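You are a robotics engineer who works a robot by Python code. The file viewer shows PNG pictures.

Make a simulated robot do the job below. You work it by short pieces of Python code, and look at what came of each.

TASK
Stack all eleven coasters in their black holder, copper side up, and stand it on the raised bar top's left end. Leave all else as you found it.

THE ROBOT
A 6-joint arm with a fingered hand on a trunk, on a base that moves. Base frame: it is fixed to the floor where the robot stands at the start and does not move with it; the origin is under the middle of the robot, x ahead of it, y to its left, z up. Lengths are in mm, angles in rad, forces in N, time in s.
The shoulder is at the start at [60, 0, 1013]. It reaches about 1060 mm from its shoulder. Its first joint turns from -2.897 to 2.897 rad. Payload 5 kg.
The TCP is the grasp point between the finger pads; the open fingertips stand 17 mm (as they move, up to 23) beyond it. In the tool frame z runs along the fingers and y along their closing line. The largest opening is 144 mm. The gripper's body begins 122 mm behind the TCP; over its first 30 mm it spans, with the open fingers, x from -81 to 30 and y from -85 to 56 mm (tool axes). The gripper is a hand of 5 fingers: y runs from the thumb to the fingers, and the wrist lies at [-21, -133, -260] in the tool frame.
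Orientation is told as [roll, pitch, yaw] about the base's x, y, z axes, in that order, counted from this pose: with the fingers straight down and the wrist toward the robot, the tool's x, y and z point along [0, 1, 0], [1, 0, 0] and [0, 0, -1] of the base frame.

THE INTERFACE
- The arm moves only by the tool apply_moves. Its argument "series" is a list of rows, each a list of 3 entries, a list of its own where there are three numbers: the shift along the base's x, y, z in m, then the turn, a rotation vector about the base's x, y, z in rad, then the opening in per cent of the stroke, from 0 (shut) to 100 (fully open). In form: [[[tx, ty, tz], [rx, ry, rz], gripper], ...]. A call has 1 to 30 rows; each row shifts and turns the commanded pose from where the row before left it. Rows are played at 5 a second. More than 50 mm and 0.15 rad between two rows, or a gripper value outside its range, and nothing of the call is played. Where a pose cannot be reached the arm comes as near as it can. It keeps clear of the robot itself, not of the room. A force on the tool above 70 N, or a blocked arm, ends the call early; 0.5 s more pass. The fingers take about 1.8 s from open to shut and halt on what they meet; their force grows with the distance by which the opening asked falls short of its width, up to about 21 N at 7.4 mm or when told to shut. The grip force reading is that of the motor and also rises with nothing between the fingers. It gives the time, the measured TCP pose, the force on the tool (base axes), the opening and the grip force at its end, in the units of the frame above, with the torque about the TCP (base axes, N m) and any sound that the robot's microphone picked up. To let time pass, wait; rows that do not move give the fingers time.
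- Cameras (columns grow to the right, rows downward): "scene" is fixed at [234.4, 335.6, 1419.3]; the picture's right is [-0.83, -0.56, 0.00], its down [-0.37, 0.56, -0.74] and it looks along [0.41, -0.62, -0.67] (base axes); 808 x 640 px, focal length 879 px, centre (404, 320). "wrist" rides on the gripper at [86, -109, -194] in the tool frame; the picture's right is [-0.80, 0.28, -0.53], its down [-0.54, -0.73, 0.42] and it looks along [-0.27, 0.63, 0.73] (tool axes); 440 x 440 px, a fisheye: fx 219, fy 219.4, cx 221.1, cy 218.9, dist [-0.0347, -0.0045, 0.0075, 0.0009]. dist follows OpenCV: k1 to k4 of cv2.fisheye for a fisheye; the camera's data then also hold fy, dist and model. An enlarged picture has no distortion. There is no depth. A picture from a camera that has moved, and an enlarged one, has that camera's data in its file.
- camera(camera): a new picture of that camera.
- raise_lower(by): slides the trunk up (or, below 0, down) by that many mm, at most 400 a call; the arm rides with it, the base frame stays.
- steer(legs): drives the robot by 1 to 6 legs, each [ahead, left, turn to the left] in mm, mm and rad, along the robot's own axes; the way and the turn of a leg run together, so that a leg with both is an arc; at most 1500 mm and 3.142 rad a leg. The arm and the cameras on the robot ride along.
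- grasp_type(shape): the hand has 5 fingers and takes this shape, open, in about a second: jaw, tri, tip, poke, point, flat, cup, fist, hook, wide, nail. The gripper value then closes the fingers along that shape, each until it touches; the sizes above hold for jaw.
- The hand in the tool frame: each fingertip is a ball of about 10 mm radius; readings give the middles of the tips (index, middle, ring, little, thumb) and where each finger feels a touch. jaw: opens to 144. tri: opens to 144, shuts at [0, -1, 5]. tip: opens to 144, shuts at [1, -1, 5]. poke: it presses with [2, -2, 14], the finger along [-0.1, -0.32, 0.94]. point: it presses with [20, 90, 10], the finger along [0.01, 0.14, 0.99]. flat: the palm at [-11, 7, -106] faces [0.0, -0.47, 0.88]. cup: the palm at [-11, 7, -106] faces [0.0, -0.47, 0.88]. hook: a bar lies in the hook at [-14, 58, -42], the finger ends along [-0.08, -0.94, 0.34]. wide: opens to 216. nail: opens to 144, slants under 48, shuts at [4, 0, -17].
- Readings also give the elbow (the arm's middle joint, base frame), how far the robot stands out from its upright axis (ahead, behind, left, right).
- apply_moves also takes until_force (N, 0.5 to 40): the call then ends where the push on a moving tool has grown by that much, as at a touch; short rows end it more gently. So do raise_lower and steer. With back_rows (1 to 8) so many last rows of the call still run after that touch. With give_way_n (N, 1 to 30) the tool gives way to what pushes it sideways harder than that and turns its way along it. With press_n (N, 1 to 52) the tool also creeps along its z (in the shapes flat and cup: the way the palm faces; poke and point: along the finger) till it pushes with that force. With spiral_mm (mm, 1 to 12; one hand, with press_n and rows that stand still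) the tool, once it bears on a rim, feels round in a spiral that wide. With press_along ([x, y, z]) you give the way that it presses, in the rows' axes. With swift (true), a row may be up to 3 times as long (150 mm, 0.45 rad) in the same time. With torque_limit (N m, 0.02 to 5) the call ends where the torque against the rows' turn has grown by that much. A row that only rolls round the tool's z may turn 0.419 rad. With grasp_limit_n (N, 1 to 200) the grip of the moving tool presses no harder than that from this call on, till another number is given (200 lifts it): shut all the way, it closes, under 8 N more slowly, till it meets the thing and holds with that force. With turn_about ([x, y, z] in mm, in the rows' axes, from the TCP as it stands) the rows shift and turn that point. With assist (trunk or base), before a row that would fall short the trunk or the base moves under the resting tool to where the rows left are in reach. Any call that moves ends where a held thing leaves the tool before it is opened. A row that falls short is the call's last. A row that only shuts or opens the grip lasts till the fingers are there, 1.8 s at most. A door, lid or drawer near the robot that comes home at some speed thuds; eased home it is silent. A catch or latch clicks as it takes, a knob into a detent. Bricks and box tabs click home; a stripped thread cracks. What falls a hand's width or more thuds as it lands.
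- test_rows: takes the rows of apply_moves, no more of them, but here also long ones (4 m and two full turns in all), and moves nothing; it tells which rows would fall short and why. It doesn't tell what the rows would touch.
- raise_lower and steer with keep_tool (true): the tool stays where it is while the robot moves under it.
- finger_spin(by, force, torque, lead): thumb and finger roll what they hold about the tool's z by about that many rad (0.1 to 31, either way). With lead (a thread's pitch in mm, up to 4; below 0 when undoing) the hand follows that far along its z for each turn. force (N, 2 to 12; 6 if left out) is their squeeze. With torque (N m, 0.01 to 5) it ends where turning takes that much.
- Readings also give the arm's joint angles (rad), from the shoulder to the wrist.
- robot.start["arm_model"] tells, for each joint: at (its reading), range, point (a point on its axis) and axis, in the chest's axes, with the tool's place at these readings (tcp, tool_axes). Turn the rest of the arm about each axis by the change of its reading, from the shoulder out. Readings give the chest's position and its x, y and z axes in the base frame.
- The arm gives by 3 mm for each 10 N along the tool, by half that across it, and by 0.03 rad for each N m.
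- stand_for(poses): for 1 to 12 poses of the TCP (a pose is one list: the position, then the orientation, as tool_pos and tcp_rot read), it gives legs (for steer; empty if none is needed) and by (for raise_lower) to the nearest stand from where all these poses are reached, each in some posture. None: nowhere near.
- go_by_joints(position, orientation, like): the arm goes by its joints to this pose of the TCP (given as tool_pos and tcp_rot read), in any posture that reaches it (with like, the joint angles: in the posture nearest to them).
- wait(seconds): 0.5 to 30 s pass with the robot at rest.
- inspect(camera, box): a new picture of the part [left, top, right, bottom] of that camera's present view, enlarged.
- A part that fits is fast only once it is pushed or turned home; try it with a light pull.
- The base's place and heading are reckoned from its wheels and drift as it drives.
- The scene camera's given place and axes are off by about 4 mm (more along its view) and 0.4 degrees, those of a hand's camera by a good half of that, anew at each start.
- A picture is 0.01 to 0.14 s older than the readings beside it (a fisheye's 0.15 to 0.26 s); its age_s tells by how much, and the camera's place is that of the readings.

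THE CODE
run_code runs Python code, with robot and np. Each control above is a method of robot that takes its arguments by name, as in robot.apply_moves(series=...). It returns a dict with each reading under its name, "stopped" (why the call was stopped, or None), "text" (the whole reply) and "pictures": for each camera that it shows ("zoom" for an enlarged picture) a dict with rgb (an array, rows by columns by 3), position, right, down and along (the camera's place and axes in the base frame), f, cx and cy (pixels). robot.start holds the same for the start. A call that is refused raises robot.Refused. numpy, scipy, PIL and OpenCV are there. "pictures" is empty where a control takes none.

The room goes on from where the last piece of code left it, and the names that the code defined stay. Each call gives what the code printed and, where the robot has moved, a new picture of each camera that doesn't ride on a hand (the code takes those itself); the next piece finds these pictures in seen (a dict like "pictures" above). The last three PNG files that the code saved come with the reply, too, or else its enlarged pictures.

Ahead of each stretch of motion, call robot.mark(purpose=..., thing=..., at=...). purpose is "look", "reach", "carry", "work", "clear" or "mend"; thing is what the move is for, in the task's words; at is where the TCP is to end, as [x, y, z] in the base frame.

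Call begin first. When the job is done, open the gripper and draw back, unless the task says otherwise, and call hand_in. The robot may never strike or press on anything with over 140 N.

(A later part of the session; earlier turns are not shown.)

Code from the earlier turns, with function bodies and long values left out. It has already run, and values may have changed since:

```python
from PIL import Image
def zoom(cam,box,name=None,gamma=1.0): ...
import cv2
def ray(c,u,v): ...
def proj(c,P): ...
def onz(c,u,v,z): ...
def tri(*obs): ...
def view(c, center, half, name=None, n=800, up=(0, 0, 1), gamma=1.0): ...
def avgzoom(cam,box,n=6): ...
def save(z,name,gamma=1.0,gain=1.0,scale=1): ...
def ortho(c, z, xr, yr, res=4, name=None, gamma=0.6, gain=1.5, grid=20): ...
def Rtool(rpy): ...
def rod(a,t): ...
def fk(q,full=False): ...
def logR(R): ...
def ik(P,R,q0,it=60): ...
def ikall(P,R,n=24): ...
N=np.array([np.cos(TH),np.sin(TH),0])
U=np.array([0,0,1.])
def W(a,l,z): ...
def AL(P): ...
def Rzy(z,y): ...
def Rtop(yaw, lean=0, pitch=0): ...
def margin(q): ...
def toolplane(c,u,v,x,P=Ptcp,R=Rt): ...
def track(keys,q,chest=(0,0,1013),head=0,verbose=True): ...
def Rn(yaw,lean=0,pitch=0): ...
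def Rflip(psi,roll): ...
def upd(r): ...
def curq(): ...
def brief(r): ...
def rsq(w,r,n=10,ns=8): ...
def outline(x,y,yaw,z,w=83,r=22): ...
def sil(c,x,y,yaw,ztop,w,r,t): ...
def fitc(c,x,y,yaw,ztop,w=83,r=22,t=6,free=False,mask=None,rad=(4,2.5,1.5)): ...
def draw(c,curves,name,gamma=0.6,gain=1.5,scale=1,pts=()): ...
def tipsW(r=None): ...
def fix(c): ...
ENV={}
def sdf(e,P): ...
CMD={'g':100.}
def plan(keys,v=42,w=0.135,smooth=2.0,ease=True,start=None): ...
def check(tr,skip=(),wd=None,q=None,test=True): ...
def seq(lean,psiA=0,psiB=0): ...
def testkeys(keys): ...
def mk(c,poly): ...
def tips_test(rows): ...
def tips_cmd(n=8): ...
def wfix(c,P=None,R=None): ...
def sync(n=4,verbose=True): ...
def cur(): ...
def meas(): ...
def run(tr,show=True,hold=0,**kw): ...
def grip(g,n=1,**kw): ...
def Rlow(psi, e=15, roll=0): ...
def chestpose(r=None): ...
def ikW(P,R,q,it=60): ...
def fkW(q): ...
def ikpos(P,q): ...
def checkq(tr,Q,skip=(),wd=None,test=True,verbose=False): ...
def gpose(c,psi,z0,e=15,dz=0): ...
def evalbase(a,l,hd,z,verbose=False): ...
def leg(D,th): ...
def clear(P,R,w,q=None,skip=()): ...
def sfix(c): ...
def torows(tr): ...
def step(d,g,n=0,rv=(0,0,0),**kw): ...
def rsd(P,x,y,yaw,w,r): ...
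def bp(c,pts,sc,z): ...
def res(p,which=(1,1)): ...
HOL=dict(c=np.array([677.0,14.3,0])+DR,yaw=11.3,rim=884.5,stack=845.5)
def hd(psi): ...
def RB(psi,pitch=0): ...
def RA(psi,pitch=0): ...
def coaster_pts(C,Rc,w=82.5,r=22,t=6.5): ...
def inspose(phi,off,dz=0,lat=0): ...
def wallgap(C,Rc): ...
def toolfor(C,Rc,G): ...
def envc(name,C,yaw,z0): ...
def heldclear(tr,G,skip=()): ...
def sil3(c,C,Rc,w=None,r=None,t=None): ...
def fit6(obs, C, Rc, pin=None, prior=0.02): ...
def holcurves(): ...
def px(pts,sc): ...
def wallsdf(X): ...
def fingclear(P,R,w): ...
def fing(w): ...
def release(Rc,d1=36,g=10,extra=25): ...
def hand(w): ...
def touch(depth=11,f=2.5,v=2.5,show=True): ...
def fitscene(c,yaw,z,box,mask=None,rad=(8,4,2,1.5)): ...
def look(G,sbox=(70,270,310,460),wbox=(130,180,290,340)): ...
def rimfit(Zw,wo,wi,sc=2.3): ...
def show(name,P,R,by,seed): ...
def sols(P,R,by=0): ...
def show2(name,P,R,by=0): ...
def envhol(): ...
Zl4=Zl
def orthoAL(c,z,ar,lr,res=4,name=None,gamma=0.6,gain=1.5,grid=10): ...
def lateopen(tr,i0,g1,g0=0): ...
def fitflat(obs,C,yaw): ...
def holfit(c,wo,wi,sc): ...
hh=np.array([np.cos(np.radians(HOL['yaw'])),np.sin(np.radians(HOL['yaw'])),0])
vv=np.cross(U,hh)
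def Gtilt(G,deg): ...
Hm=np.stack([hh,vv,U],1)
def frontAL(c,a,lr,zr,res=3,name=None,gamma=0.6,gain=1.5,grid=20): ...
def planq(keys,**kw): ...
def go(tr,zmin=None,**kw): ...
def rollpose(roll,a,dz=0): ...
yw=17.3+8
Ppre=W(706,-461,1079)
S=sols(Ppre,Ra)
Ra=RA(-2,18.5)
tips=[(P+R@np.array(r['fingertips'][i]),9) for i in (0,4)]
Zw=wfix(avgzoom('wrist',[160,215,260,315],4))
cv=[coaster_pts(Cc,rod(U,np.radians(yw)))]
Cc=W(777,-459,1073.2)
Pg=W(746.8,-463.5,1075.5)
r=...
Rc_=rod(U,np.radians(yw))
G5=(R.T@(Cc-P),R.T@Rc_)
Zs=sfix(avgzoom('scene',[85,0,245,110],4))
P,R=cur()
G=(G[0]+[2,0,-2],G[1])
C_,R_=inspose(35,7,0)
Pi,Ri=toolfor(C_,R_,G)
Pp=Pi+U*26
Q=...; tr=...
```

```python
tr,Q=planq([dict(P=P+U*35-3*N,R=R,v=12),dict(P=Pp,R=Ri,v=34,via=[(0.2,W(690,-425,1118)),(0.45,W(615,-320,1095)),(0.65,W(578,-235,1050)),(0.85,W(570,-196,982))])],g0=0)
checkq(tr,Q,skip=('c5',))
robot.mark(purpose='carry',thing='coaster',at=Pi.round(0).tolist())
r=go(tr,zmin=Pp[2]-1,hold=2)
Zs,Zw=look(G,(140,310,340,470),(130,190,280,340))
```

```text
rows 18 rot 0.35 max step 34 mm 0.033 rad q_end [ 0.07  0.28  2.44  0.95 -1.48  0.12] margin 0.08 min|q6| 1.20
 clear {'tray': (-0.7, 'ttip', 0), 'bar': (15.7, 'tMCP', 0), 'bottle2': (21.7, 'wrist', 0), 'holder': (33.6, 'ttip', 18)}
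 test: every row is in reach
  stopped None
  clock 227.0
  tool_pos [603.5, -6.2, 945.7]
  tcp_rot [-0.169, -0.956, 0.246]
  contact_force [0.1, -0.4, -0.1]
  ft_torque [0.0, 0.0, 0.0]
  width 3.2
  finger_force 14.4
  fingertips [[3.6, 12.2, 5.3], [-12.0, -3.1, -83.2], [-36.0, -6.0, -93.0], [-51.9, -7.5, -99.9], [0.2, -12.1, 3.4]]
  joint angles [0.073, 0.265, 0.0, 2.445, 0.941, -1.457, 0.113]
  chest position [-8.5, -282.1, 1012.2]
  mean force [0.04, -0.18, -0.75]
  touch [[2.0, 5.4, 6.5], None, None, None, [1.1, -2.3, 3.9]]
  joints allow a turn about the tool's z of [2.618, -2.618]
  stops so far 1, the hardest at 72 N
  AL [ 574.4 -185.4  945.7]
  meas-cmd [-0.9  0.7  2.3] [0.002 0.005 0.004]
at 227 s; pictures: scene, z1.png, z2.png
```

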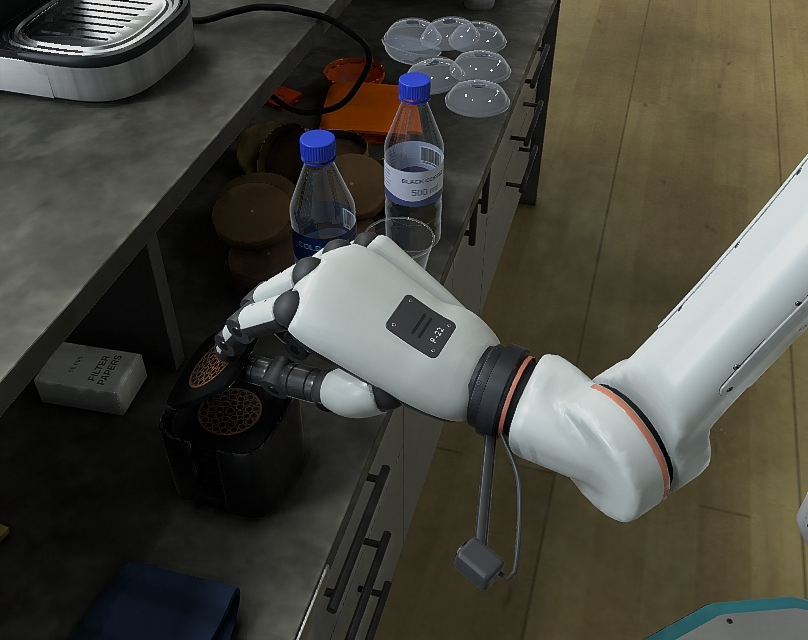

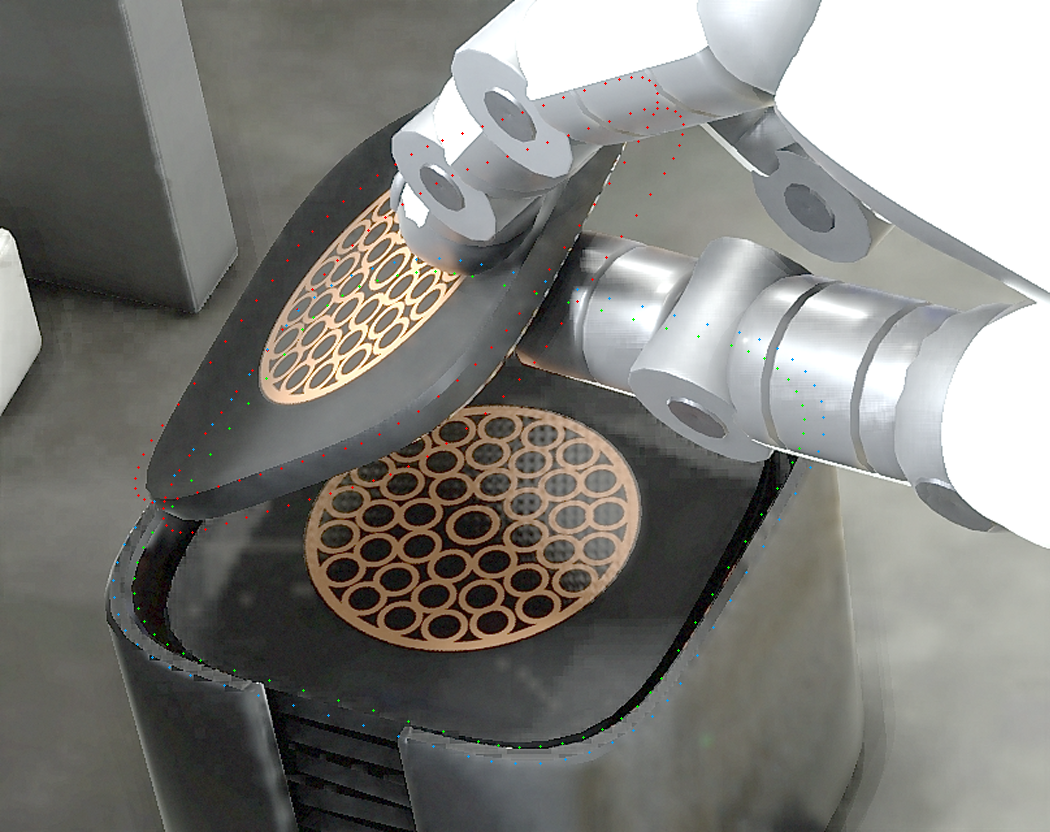

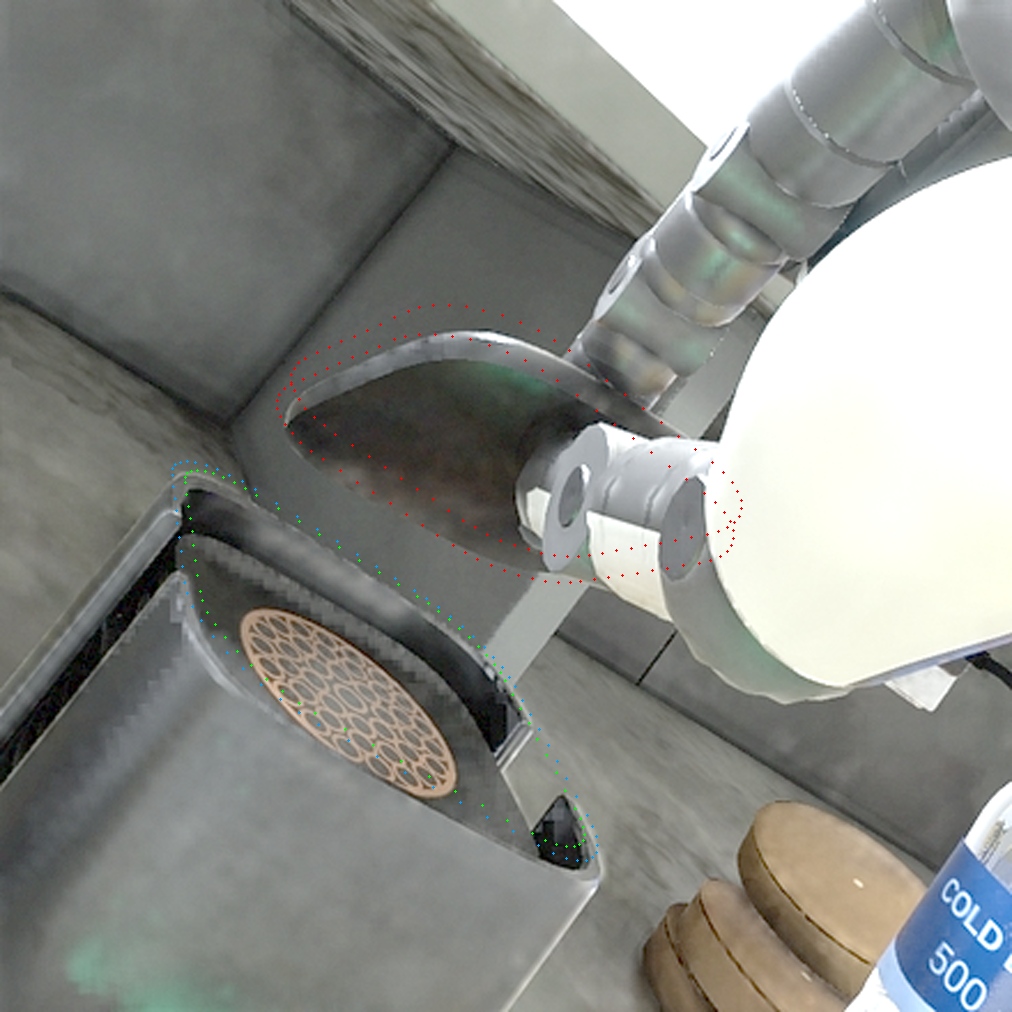

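```python
wo=[(171,492),(180,474),(205,475),(260,503),(340,554),(420,608),(480,656),(515,698),(577,803),(597,850),(600,872),(585,881),(540,866),(450,822),(360,773),(280,722),(220,678),(185,630)]
wi=[(185,490),(205,488),(260,514),(340,563),(420,618),(480,666),(510,705),(575,812),(587,850),(582,869),(540,857),(450,813),(360,764),(280,712),(225,668),(195,620)]
Zw2,shift=rimfit(Zw,wo,wi)
ow=px([(286,420),(297,398),(340,371),(400,344),(450,332),(490,333),(530,344),(570,360),(610,385),(675,430),(294,443),(330,477),(400,519),(470,552),(520,569)],2.3)
os_=px([(146,490),(152,452),(180,398),(230,315),(280,234),(320,186),(370,145),(420,113),(625,147),(605,187),(580,235),(520,342),(470,398),(420,436),(340,477),(260,505),(200,519),(165,511)],1.3)
P,R=cur()
Cn,Rn_,s=fit6([(Zw2,ow),(Zs,os_)],P+R@G[0],R@G[1]);print(s.x.round(3),s.fun.round(1))
G=(R.T@(Cn-P),R.T@Rn_);print(G)
print('rel holder',((Cn-HOL['c'])@Hm).round(1),(Hm.T@Rn_).round(3))
cv=[coaster_pts(Cn,Rn_)]+holcurves();draw(Zs,cv,'z1.png',0.5,2.6,1.3);draw(Zw2,cv,'z2.png',0.5,2.6,2.3)
for phi in (33,35,37,40):
    Cf,Rcf=inspose(phi,6,0,0);Pf,Rf=toolfor(Cf,Rcf,G)
    print(phi,AL(Pf),fingclear(Pf,Rf,6),fingclear(Pf,Rf,15),round(wallgap(Cf,Rcf),1),ikW(Pf-36*Rcf[:,0],Rf,curq()))
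```

```text
camera shift [4.6 1.  1.4] res 0.41
[ 3.984 -2.133  1.12  -0.084  0.033  0.019] [-0.3 -0.6  0.   0.2 -0.2  0.  -0.3 -0.1  0.1 -0.1 -1.2 -0.3  0.4 -0.5
 -0.6  0.3 -0.3 -0.1 -0.  -0.1 -0.1 -0.5 -0.3 -0.5 -0.3 -0.1  0.1 -0.
 -0.3  0.4  0.3 -0.5  0.5 -0.1  0.   0. ]
(array([ 4.919,  1.986, 31.504]), array([[ 0.191,  0.978,  0.089],
       [-0.034, -0.084,  0.996],
       [ 0.981, -0.193,  0.017]]))
rel holder [  8.5  -3.  926.7] [[ 0.799 -0.065  0.598]
 [ 0.018  0.996  0.084]
 [-0.601 -0.057  0.797]]
33 [ 571.  -182.2  913.3] [5.6, 39.5] [2.6, 43.9] 2.5 (array([-0.024,  0.332,  2.5  ,  1.183, -1.711,  0.304]), True)
35 [ 572.4 -182.3  915.4] [8.5, 41.9] [5.5, 46.3] 2.3 (array([-0.02 ,  0.291,  2.498,  1.152, -1.621,  0.232]), True)
37 [ 573.9 -182.4  917.5] [11.4, 44.3] [8.4, 48.8] 2.1 (array([-0.015,  0.253,  2.493,  1.126, -1.533,  0.162]), True)
40 [ 576.3 -182.5  920.5] [15.7, 47.9] [12.7, 52.4] 1.8 (array([-0.007,  0.201,  2.481,  1.098, -1.404,  0.057]), True)
at 227 s; pictures: z1.png, z2.png
```

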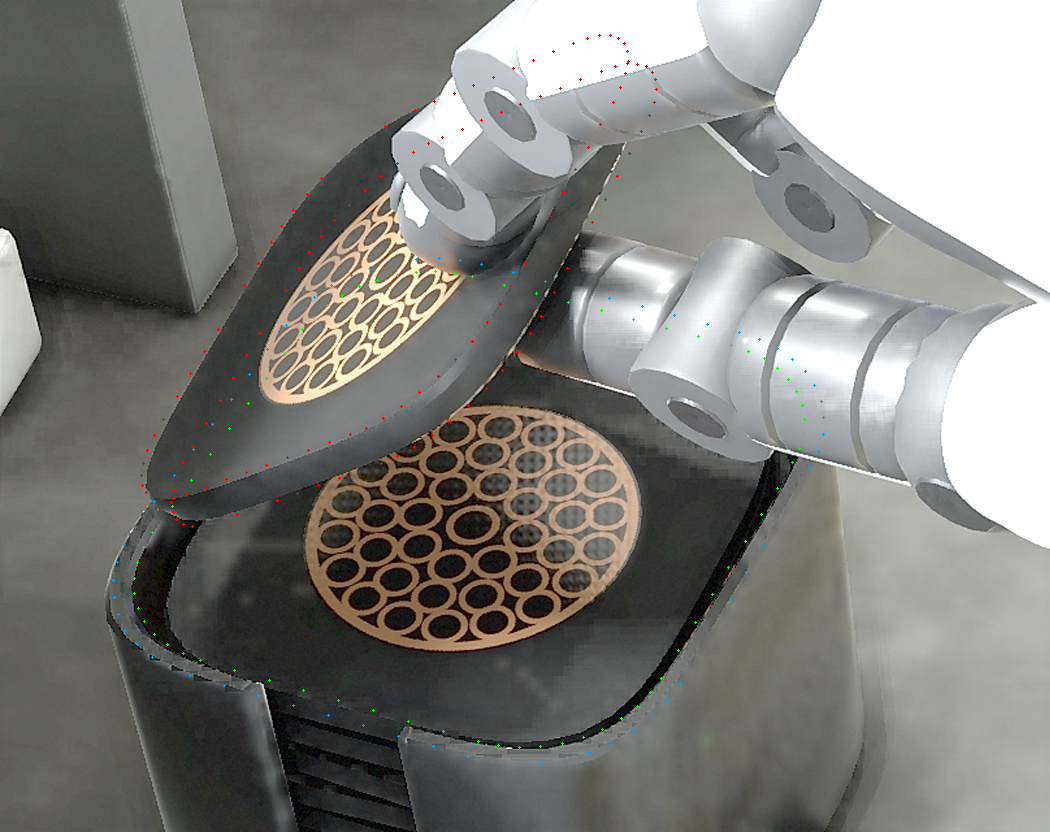

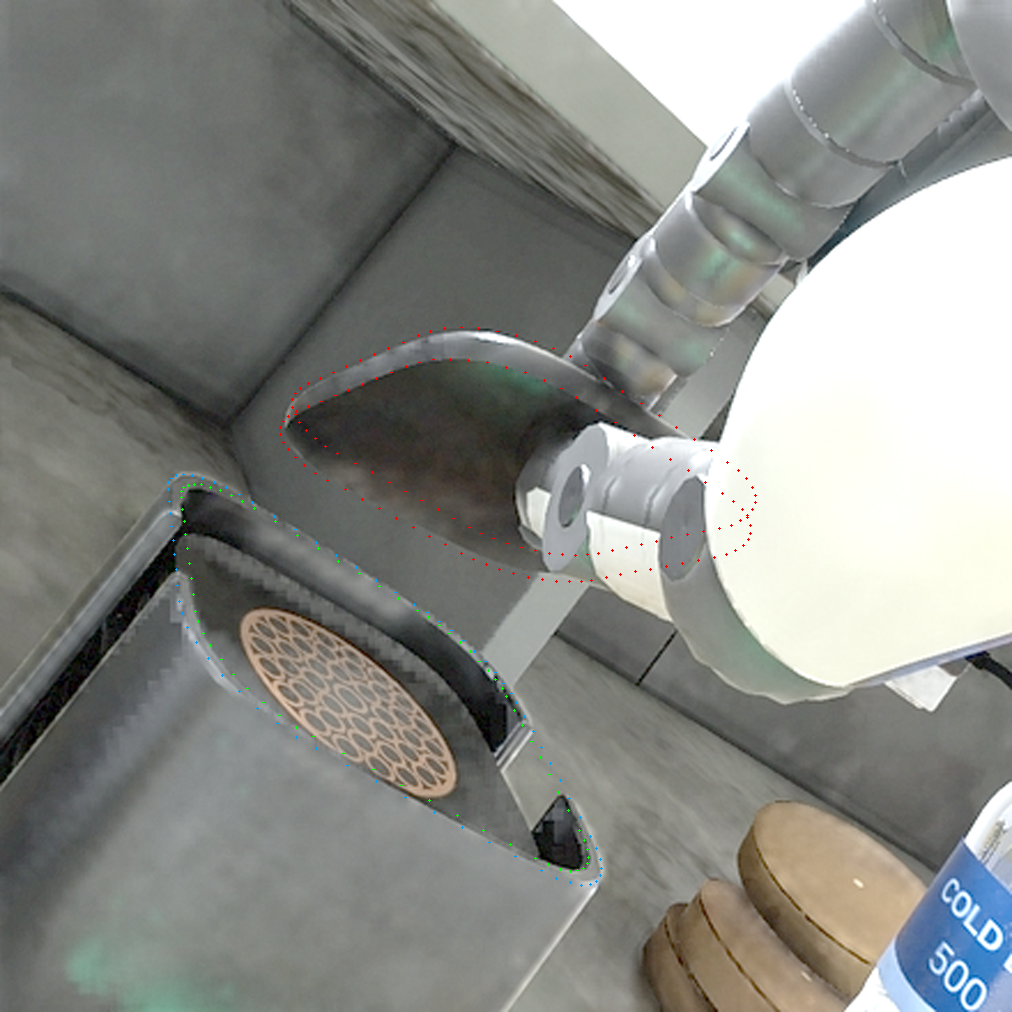

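```python
Cf,Rcf=inspose(35,6.0,0,0);Pf,Rf=toolfor(Cf,Rcf,G)
Pm=Pf+U*9
robot.mark(purpose='carry',thing='coaster',at=Pf.round(0).tolist())
tr=plan([(Pf+U*18,Rf,0,8),(Pm,Rf,0,5)],w=0.06)
print([round(float(wallgap(P+R@G[0],R@G[1])),1) for P,R,g in tr])
r=go(tr,hold=2)
Zs,Zw=look(G,(140,330,320,480),(130,200,270,340))
```

```text
[99.0, 99.0, 99.0, 99.0, 99.0, 6.0, 6.0]
  stopped None
  clock 229.3
  tool_pos [601.0, -4.2, 922.4]
  tcp_rot [-0.07, -0.98, 0.097]
  contact_force [0.8, -0.1, -0.2]
  ft_torque [0.0, -0.01, 0.05]
  width 3.2
  finger_force 13.8
  fingertips [[3.6, 12.2, 5.3], [-12.0, -3.1, -83.2], [-36.0, -6.0, -93.0], [-51.9, -7.5, -99.9], [0.2, -12.1, 3.4]]
  joint angles [0.017, 0.365, 0.0, 2.416, 1.103, -1.592, 0.223]
  chest position [-8.4, -282.0, 1012.2]
  mean force [0.13, 0.08, -0.89]
  touch [[1.5, 5.2, 7.0], None, None, None, [1.4, -1.8, 3.7]]
  joints allow a turn about the tool's z of [2.618, -2.618]
  stops so far 1, the hardest at 72 N
  AL [ 572.6 -182.7  922.4]
  meas-cmd [ 0.3 -0.4 -2. ] [-0.002  0.009  0.   ]
at 229 s; pictures: scene, z1.png, z2.png
```

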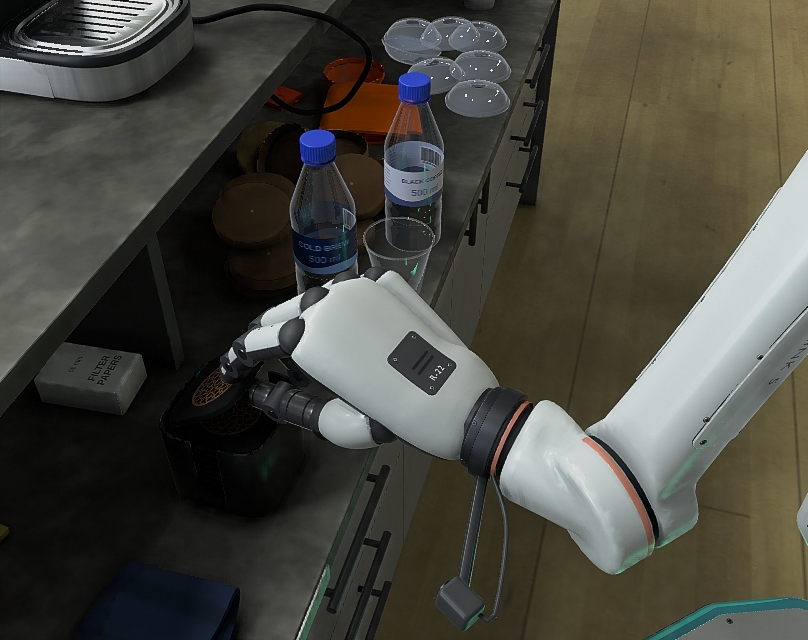

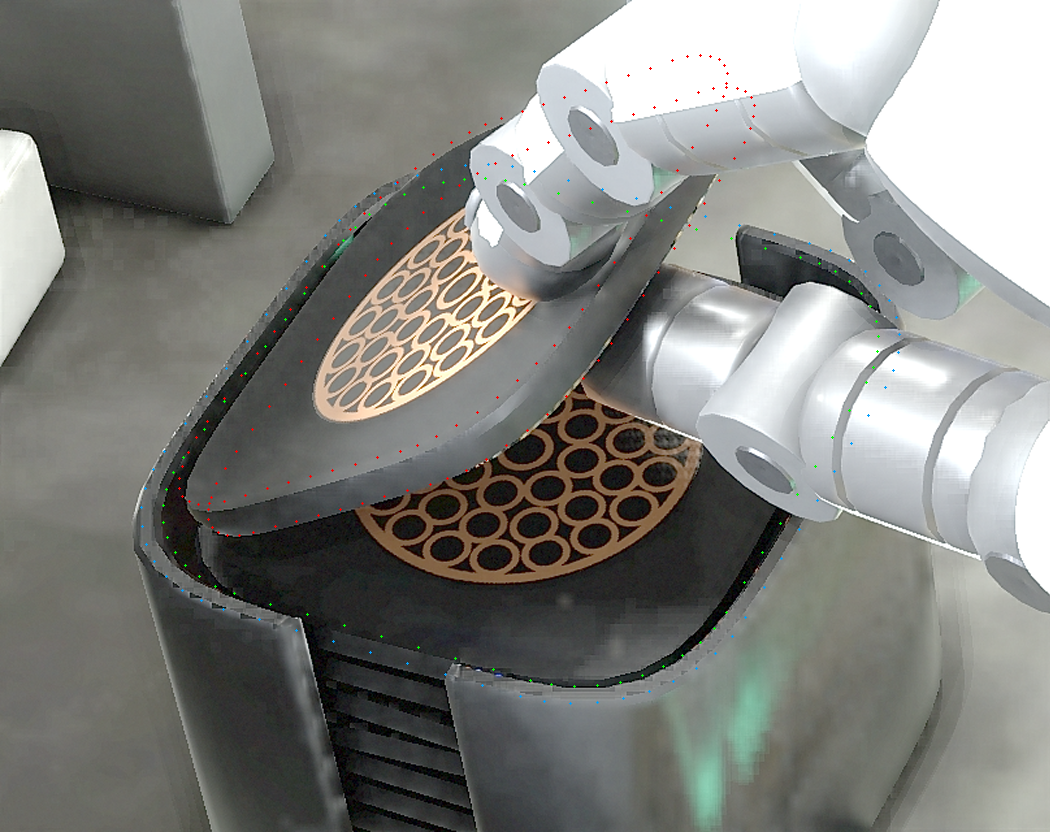

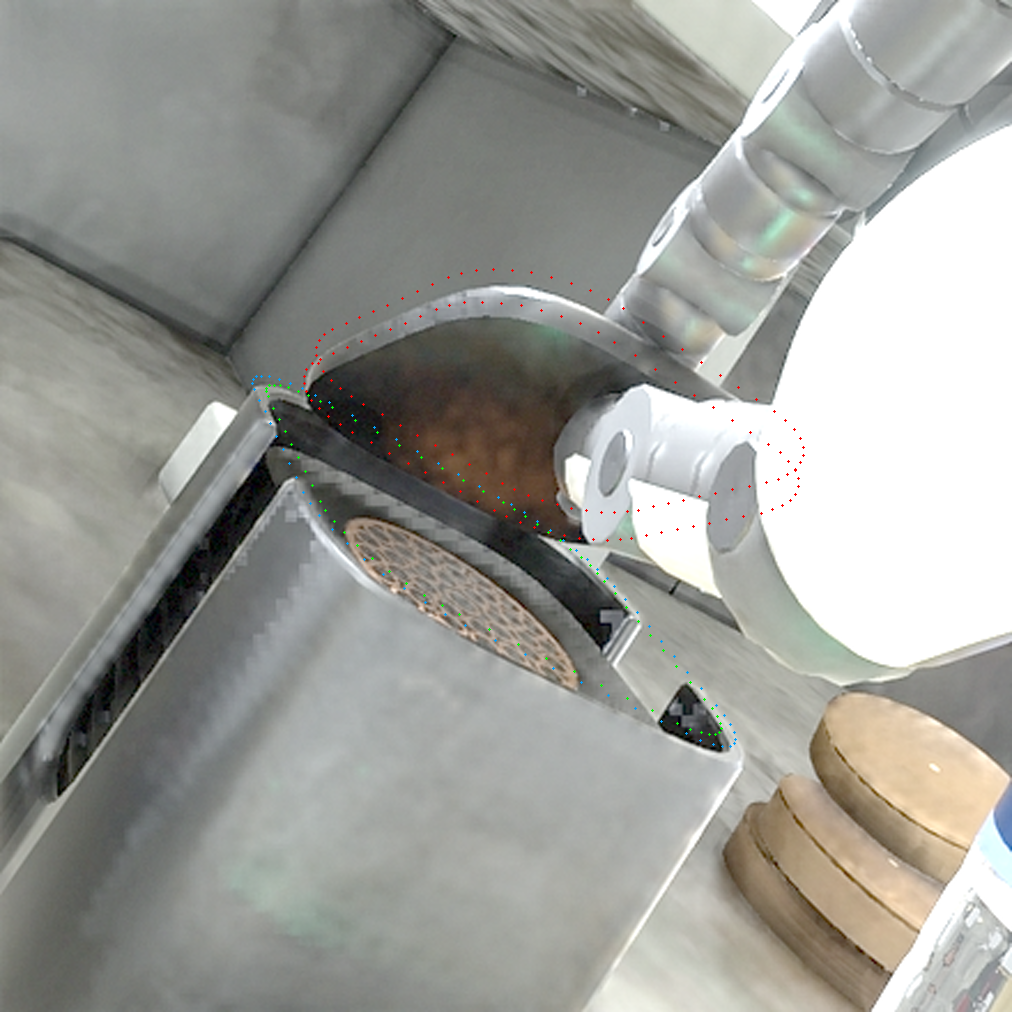

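```python
Pf=Pf+0.7*hh
r=go(plan([(Pf+U*0.5,Rf,0,4)]),until_force=3)
P,R=cur();print('left to go',(P-Pf).round(1))
if P[2]-Pf[2]<4:
    tr=release(Rcf)[:8]
    tr+=[(tr[-1][0]+U*s-hh*s*0.2,R,10) for s in (5,11)]
    robot.mark(purpose='clear',thing='coaster',at=tr[-1][0].round(0).tolist())
    r=go(tr,hold=1)
Zs=sfix(avgzoom('scene',[140,330,320,480],3)); save(Zs,'z1.png',0.5,2.4)
Zw=wfix(avgzoom('wrist',[130,220,270,360],3)); save(Zw,'z2.png',0.5,2.2,2)
```

```text
stopped None
  clock 230.5
  tool_pos [599.8, -4.0, 915.9]
  tcp_rot [-0.07, -0.981, 0.097]
  contact_force [-0.2, -0.1, 0.4]
  ft_torque [0.03, 0.01, -0.02]
  width 2.1
  finger_force 13.4
  fingertips [[2.1, 11.2, 5.7], [-12.0, -3.1, -83.2], [-36.0, -6.0, -93.0], [-51.9, -7.5, -99.9], [1.1, -10.4, 4.0]]
  joint angles [0.017, 0.394, 0.0, 2.409, 1.11, -1.616, 0.248]
  chest position [-8.4, -281.9, 1012.2]
  touch [[1.5, 4.8, 5.9], None, None, None, [0.8, -2.9, 4.1]]
  joints allow a turn about the tool's z of [2.618, -2.618]
  stops so far 1, the hardest at 72 N
  AL [ 571.5 -182.2  915.9]
  meas-cmd [-1.6 -0.4 -0. ] [-0.002  0.008  0.   ]
left to go [ 0.  -0.   0.5]
  stopped None
  clock 232.9
  tool_pos [570.2, -10.5, 947.2]
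  tcp_rot [-0.07, -0.981, 0.097]
  contact_force [-0.8, -0.2, -0.1]
  ft_torque [0.02, 0.03, -0.02]
  width 14.2
  finger_force 0.1
  fingertips [[0.9, 17.4, 5.5], [-11.5, -6.2, -66.8], [-34.9, -9.8, -78.4], [-51.6, -11.8, -88.0], [0.0, -19.3, 3.2]]
  joint angles [-0.023, 0.244, 0.0, 2.506, 1.141, -1.573, 0.183]
  chest position [-8.6, -282.0, 1012.2]
  joints allow a turn about the tool's z of [2.618, -0.349]
  stops so far 1, the hardest at 72 N
  AL [ 541.3 -179.6  947.2]
  meas-cmd [-0.4  0.9 -0.4] [-0.002  0.008  0.   ]
at 233 s; pictures: scene, z1.png, z2.png
```

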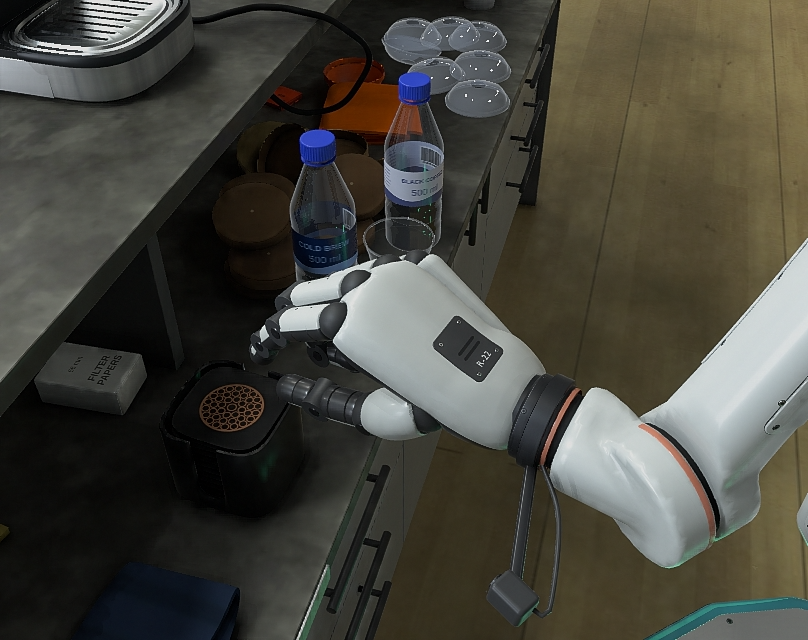

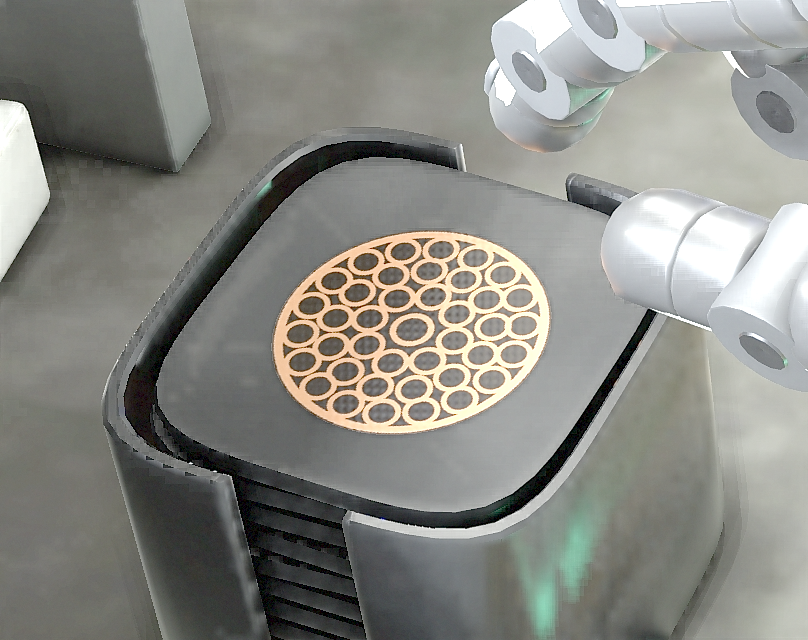

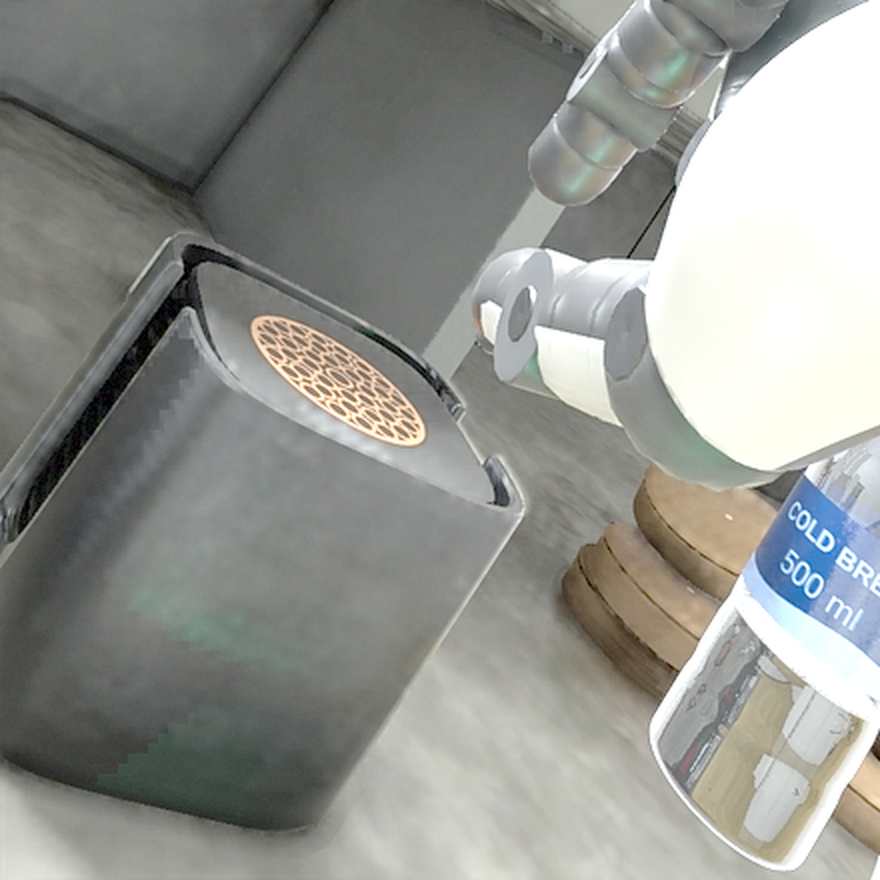

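```python
HOL['stack']+=6.7;del ENV['c5']
Zh=sfix(avgzoom('scene',[175,420,245,510],12))
def frontP(c,O,ex,xr,zr,res,name,gamma=0.5,gain=3):
    xs=np.arange(xr[0],xr[1],1/res);zs=np.arange(zr[1],zr[0],-1/res);Xg,Zg=np.meshgrid(xs,zs)
    X=O*[1,1,0]+Xg.ravel()[:,None]*ex+Zg.ravel()[:,None]*U
    q=proj(c,X).astype(np.float32)
    im=cv2.remap(c['rgb'].astype(np.float32),q[:,0].reshape(Xg.shape),q[:,1].reshape(Xg.shape),cv2.INTER_CUBIC)
    raw=im.copy();im=(255*np.clip(gain*im/255,0,1)**gamma).astype(np.uint8).copy()
    for z in range(int(np.ceil(zr[0]/10)*10),int(zr[1]),10):
        v=int((zr[1]-z)*res);cv2.line(im,(0,v),(25,v),(0,255,255),1);cv2.putText(im,str(z),(2,v-2),0,0.4,(255,255,0),1)
    Image.fromarray(im).save(name);return raw
raw=frontP(Zh,HOL['c']+41.5*vv,-hh,(-30,30),(795,890),10,'z1.png',0.6,6)
Zw=wfix(avgzoom('wrist',[105,245,185,325],10)); save(Zw,'z2.png',0.5,3,2)
```

```text
at 233 s; pictures: z1.png, z2.png
```

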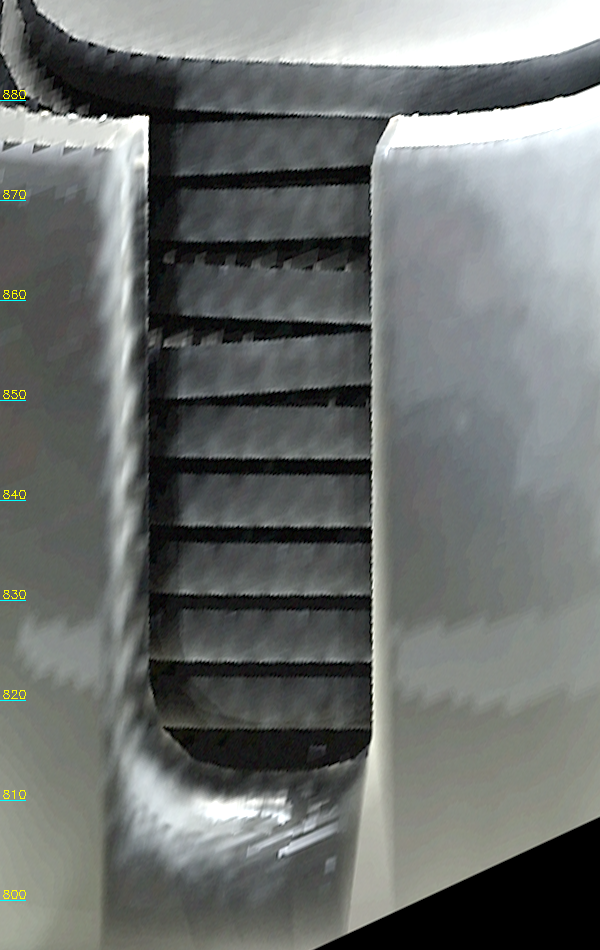

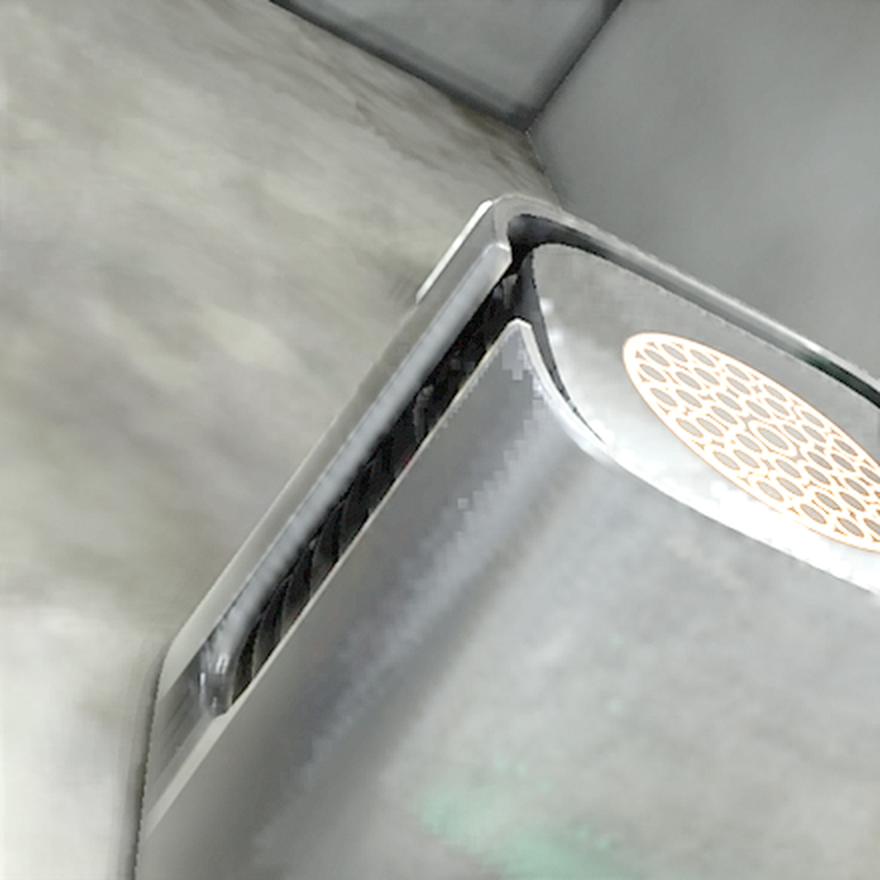

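```python
Zh=sfix(avgzoom('scene',[200,468,240,504],40))
raw=frontP(Zh,HOL['c']+40*vv,-hh,(-22,22),(800,832),22,'z1.png',0.7,14)
xs=np.arange(-22,22,1/22);zs=np.arange(832,800,-1/22)
m=(xs>-8)&(xs<3);pr=raw[:,m].mean((1,2))
print([(round(z,1),round(float(v),1)) for z,v in list(zip(zs,pr))[::9]])
save(Zh,'z2.png',0.7,12,1.2)
```

```text
[(np.float64(832.0), 6.1), (np.float64(831.6), 6.2), (np.float64(831.2), 6.4), (np.float64(830.8), 6.8), (np.float64(830.4), 7.1), (np.float64(830.0), 7.1), (np.float64(829.5), 8.3), (np.float64(829.1), 10.2), (np.float64(828.7), 11.5), (np.float64(828.3), 11.8), (np.float64(827.9), 0.4), (np.float64(827.5), 0.8), (np.float64(827.1), 1.2), (np.float64(826.7), 2.8), (np.float64(826.3), 6.5), (np.float64(825.9), 6.1), (np.float64(825.5), 5.3), (np.float64(825.0), 5.2), (np.float64(824.6), 5.5), (np.float64(824.2), 6.1), (np.float64(823.8), 6.5), (np.float64(823.4), 6.3), (np.float64(823.0), 6.9), (np.float64(822.6), 8.6), (np.float64(822.2), 10.3), (np.float64(821.8), 12.5), (np.float64(821.4), 3.1), (np.float64(821.0), 0.8), (np.float64(820.5), 0.8), (np.float64(820.1), 1.4), (np.float64(819.7), 5.1), (np.float64(819.3), 5.1), (np.float64(818.9), 4.7), (np.float64(818.5), 5.0), (np.float64(818.1), 5.2), (np.float64(817.7), 5.5), (np.float64(817.3), 5.2), (np.float64(816.9), 5.1), (np.float64(816.5), 6.3), (np.float64(816.0), 8.1), (np.float64(815.6), 8.3), (np.float64(815.2), 7.2), (np.float64(814.8), 5.8), (np.float64(814.4), 0.6), (np.float64(814.0), 0.8), (np.float64(813.6), 0.9), (np.float64(813.2), 1.0), (np.float64(812.8), 2.8), (np.float64(812.4), 1.6), (np.float64(812.0), 1.8), (np.float64(811.5), 1.7), (np.float64(811.1), 2.0), (np.float64(810.7), 2.9), (np.float64(810.3), 4.0), (np.float64(809.9), 3.4), (np.float64(809.5), 2.6),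 (np.float64(809.1), 2.8), (np.float64(808.7), 3.9), (np.float64(808.3), 5.0), (np.float64(807.9), 7.8), (np.float64(807.5), 17.6), (np.float64(807.0), 23.1), (np.float64(806.6), 23.9), (np.float64(806.2), 23.0), (np.float64(805.8), 17.1), (np.float64(805.4), 17.8), (np.float64(805.0), 18.9), (np.float64(804.6), 18.9), (np.float64(804.2), 17.8), (np.float64(803.8), 17.0), (np.float64(803.4), 15.0), (np.float64(803.0), 13.9), (np.float64(802.5), 11.2), (np.float64(802.1), 8.2), (np.float64(801.7), 7.3), (np.float64(801.3), 6.9), (np.float64(800.9), 6.9), (np.float64(800.5), 6.9), (np.float64(800.1), 6.7)]
at 233 s; pictures: z1.png, z2.png
```

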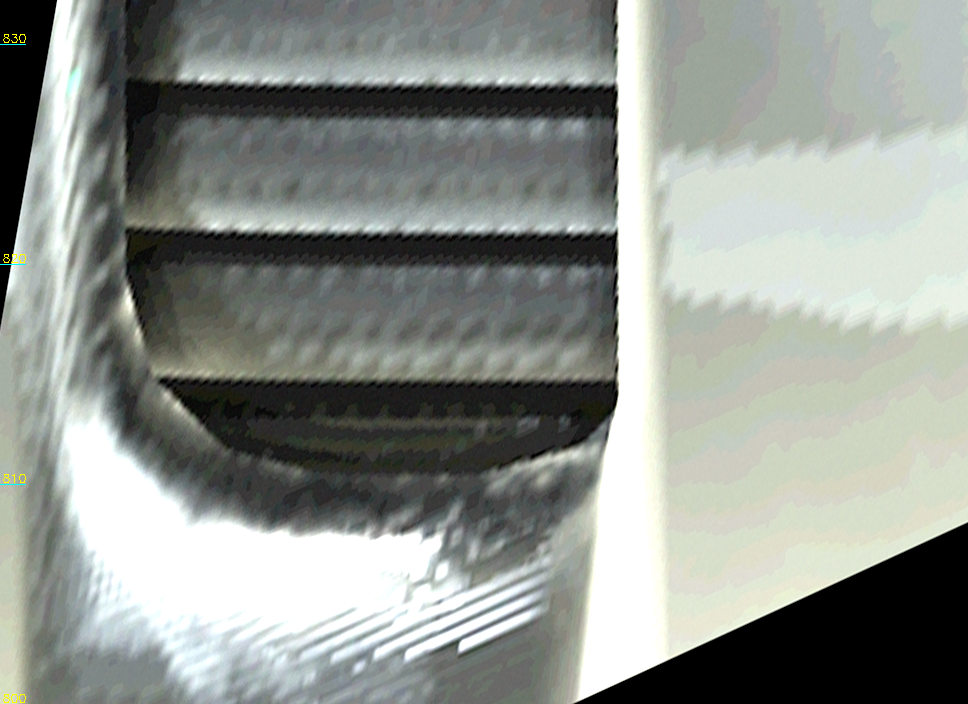

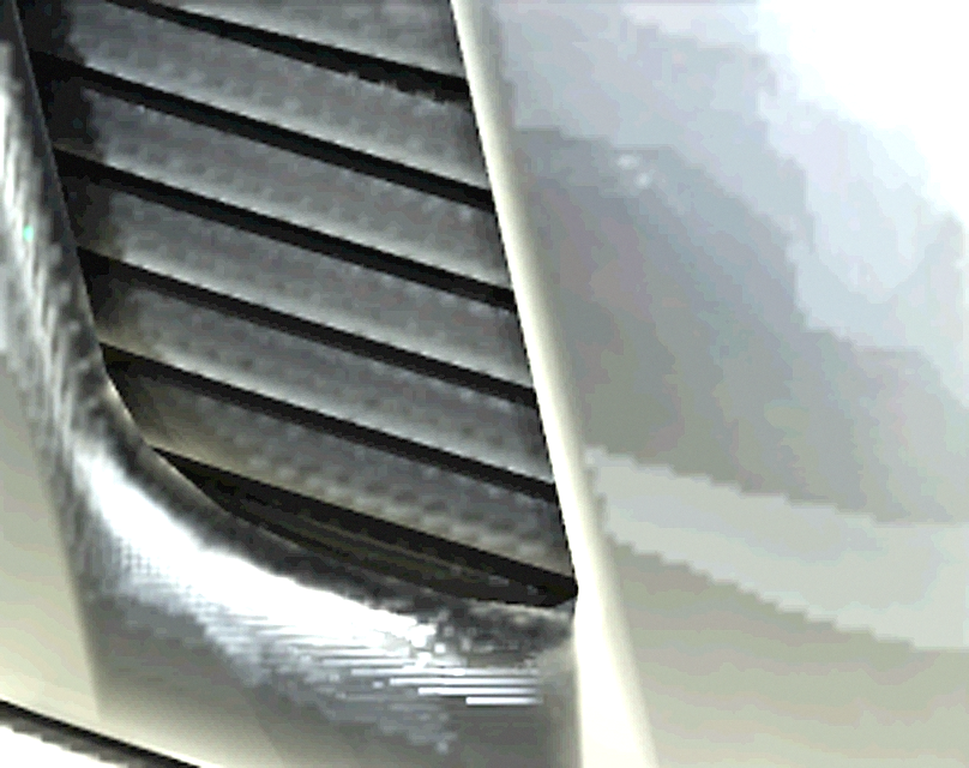

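```python
def ona(c,u,v,a):
    p=c['position'];d=np.ravel(onz(c,u,v,p[2]-50))-p
    return p+d*(a-p@N)/(d@N)
def Z(u,v,sc=2): return (u+.5)/sc-.5,(v+.5)/sc-.5
print('cam',AL(Zl4['position']))
print('corner via edge plane',AL(ona(Zl4,*Z(437,305),670)),'via top plane',AL(np.ravel(onz(Zl4,*Z(437,305),1023))))
for nm,(u,v) in dict(ring_l=(411,420),ring_r=(403,505),lids_front=(340,545),lids_near=(326,620),lids_back=(335,700),pud_a=(200,538),pud_b=(183,742),pud_near=(167,640),pud_far=(230,630),pud2=(300,680),pud3=(333,740),end_back=(378,795),end_mid=(422,530)).items():
    print(nm,AL(np.ravel(onz(Zl4,*Z(u,v),1023))))
print('lid top',AL(ona(Zl4,*Z(578,535),745)))
orthoAL(Zl4,1023,(640,1080),(-50,800),1.3,'z1.png',0.8,1.2,grid=50)
print('bottle cap',[AL(np.ravel(onz(Zl4,*Z(338,297),z))) for z in (1000,1010,1020)],'bottle base',AL(np.ravel(onz(Zl4,*Z(60,320),801))))
```

```text
cam [ 629.4 -233.4 1129.3]
corner via edge plane [ 670.   731.4 1008.3] via top plane [ 665.1  614.5 1023. ]
ring_l [ 728.   499.3 1023. ]
ring_r [ 784.8  483.3 1023. ]
lids_front [ 750.   229.2 1023. ]
lids_near [ 780.   191.1 1023. ]
lids_back [ 840.9  214.5 1023. ]
pud_a [ 691.7   12.6 1023. ]
pud_b [ 745.7  -28.3 1023. ]
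pud_near [ 710.8  -26.1 1023. ]
pud_far [ 728.1   30.6 1023. ]
pud2 [ 790.   128.3 1023. ]
pud3 [ 867.6  207.8 1023. ]
end_back [1049.2  427.5 1023. ]
end_mid [ 841.7  638.5 1023. ]
lid top [ 745.   231.8 1160.8]
bottle cap [array([ 646. ,  322.4, 1000. ]), array([ 644.7,  279.4, 1010. ]), array([ 643.5,  236.5, 1020. ])] bottle base [645.8 335.4 801. ]
at 233 s; pictures: z1.png
```

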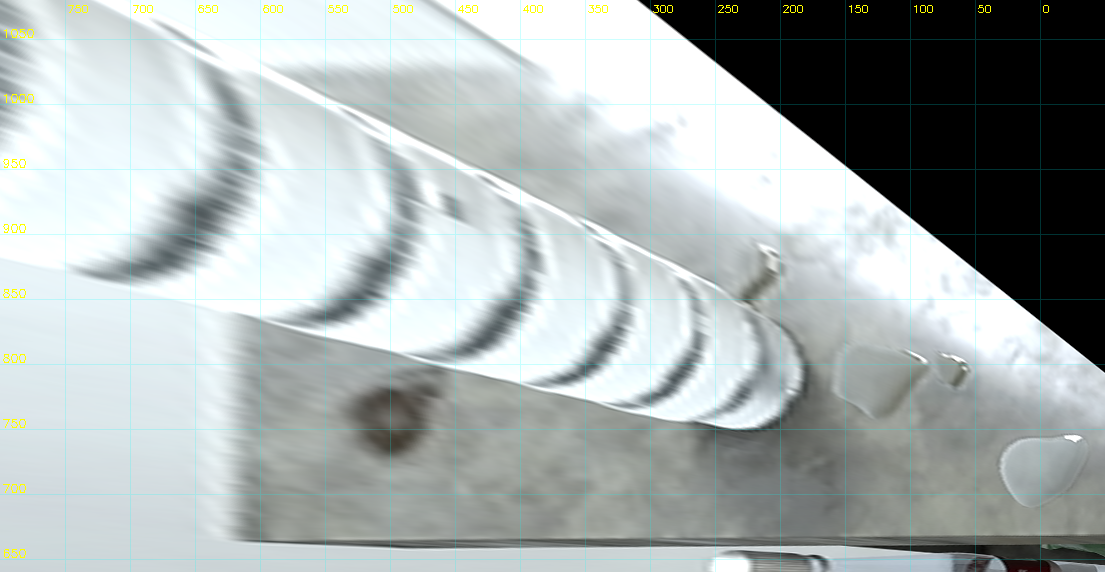

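```python
P,R=cur()
print({k:d for k,d in clear(P,R,144,curq()).items() if d[0]<60})
Pg=HOL['c']+U*861
robot.mark(purpose='reach',thing='black holder',at=Pg.round(0).tolist())
r=upd(robot.grasp_type(shape='tri'));CMD['g']=100;brief(r)
Rt=Rtop(HOL['yaw'],0,1)
S=sols(Pg,Rt);print(S)
seed=[q for q in S if q[4]>0 and abs(q[3])<1.5][0]
tr,Q=planq([dict(P=Pg+U*52-6*hh,R=Rt,g=84,seed=seed,via=[(0.5,W(566,-183,945))]),dict(P=Pg+U*30,R=Rt,g=84,v=14)])
checkq(tr,Q,verbose=True)
print([clear(P_,R_,g*1.44,q)['holder'] for (P_,R_,g),q in zip(tr,Q)])
```

```text
{'holder': (35.8, 'ttip')}
  stopped None
  clock 233.8
  tool_pos [570.3, -10.4, 947.2]
  tcp_rot [-0.07, -0.981, 0.097]
  contact_force [0.2, -0.1, 0.9]
  ft_torque [0.01, 0.01, 0.0]
  width 140.1
  finger_force 0.1
  fingertips [[11.9, 80.3, 4.6], [-13.0, 80.4, 6.4], [-34.9, -9.8, -78.4], [-51.6, -11.8, -88.0], [-0.1, -81.2, 2.1]]
  joint angles [-0.023, 0.244, 0.0, 2.506, 1.141, -1.573, 0.185]
  chest position [-8.6, -282.0, 1012.2]
  stops so far 1, the hardest at 72 N
  AL [ 541.4 -179.5  947.2]
[array([ 0.277,  0.307,  1.918, -0.421,  0.316,  0.368])]
    0 [ 541.4 -180.6  947.6] [-0.02  0.25  2.51  1.14 -1.59  0.2 ] z [ 0.8  -0.24 -0.55] y [ 0.54 -0.11  0.84]
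    1 [ 542.8 -180.8  947.6] [-0.01  0.23  2.51  1.11 -1.54  0.2 ] z [ 0.8  -0.21 -0.57] y [ 0.55 -0.13  0.82]
    2 [ 546.9 -181.1  947.4] [ 0.03  0.19  2.51  1.01 -1.41  0.2 ] z [ 0.78 -0.15 -0.61] y [ 0.59 -0.17  0.79]
    3 [ 552.1 -181.2  947.1] [ 0.1   0.12  2.51  0.86 -1.2   0.2 ] z [ 0.74 -0.05 -0.67] y [ 0.64 -0.21  0.73]
    4 [ 557.2 -181.2  946.6] [ 0.16  0.07  2.49  0.7  -0.99  0.21] z [ 0.69  0.03 -0.72] y [ 0.71 -0.23  0.67]
    5 [ 561.8 -181.2  945.9] [ 0.22  0.04  2.45  0.56 -0.8   0.21] z [ 0.63  0.09 -0.77] y [ 0.77 -0.23  0.6 ]
    6 [ 566.6 -181.3  944.8] [ 0.26  0.02  2.39  0.4  -0.59  0.22] z [ 0.55  0.13 -0.82] y [ 0.83 -0.21  0.52]
    7 [ 571.  -181.4  942.3] [ 0.3   0.02  2.32  0.26 -0.39  0.22] z [ 0.47  0.15 -0.87] y [ 0.88 -0.18  0.44]
    8 [ 575.4 -181.6  937.3] [ 0.32  0.05  2.23  0.1  -0.18  0.23] z [ 0.37  0.15 -0.92] y [ 0.93 -0.14  0.35]
    9 [ 579.6 -182.1  930.2] [ 0.32  0.09  2.13 -0.05  0.02  0.23] z [ 0.25  0.13 -0.96] y [ 0.97 -0.1   0.24]
    10 [ 583.3 -182.8  922.5] [ 0.31  0.14  2.03 -0.19  0.21  0.23] z [ 0.15  0.08 -0.99] y [ 0.99 -0.07  0.14]
    11 [ 587.  -184.   913.7] [ 0.29  0.2   1.93 -0.31  0.37  0.24] z [ 0.06  0.03 -1.  ] y [ 1.   -0.06  0.05]
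    12 [ 590.6 -184.8  902.8] [ 0.28  0.24  1.89 -0.36  0.41  0.26] z [ 0.02  0.   -1.  ] y [ 1.   -0.06  0.02]
    13 [ 593.  -184.9  894.2] [ 0.28  0.26  1.89 -0.37  0.4   0.27] z [ 0.02 -0.   -1.  ] y [ 1.   -0.06  0.02]
    14 [ 593.9 -184.9  891. ] [ 0.28  0.26  1.89 -0.37  0.39  0.28] z [ 0.02 -0.   -1.  ] y [ 1.   -0.05  0.02]
rows 14 rot 1.17 max step 12 mm 0.125 rad q_end [ 0.28  0.26  1.89 -0.37  0.39  0.28] margin 0.05 min|q6| 0.02
 clear {'holder': (12.4, 'itip', 13), 'bar': (16.5, 'iMCP', 14)}
 test: every row is in reach
[(35.8, 'ttip'), (35.3, 'ttip'), (34.0, 'ttip'), (33.3, 'ttip'), (33.0, 'ttip'), (33.3, 'ttip'), (34.2, 'ttip'), (34.8, 'ttip'), (34.6, 'ttip'), (33.1, 'ttip'), (30.6, 'ttip'), (21.5, 'itip'), (13.7, 'itip'), (12.4, 'itip'), (12.7, 'ttip')]
at 234 s; pictures: scene
```

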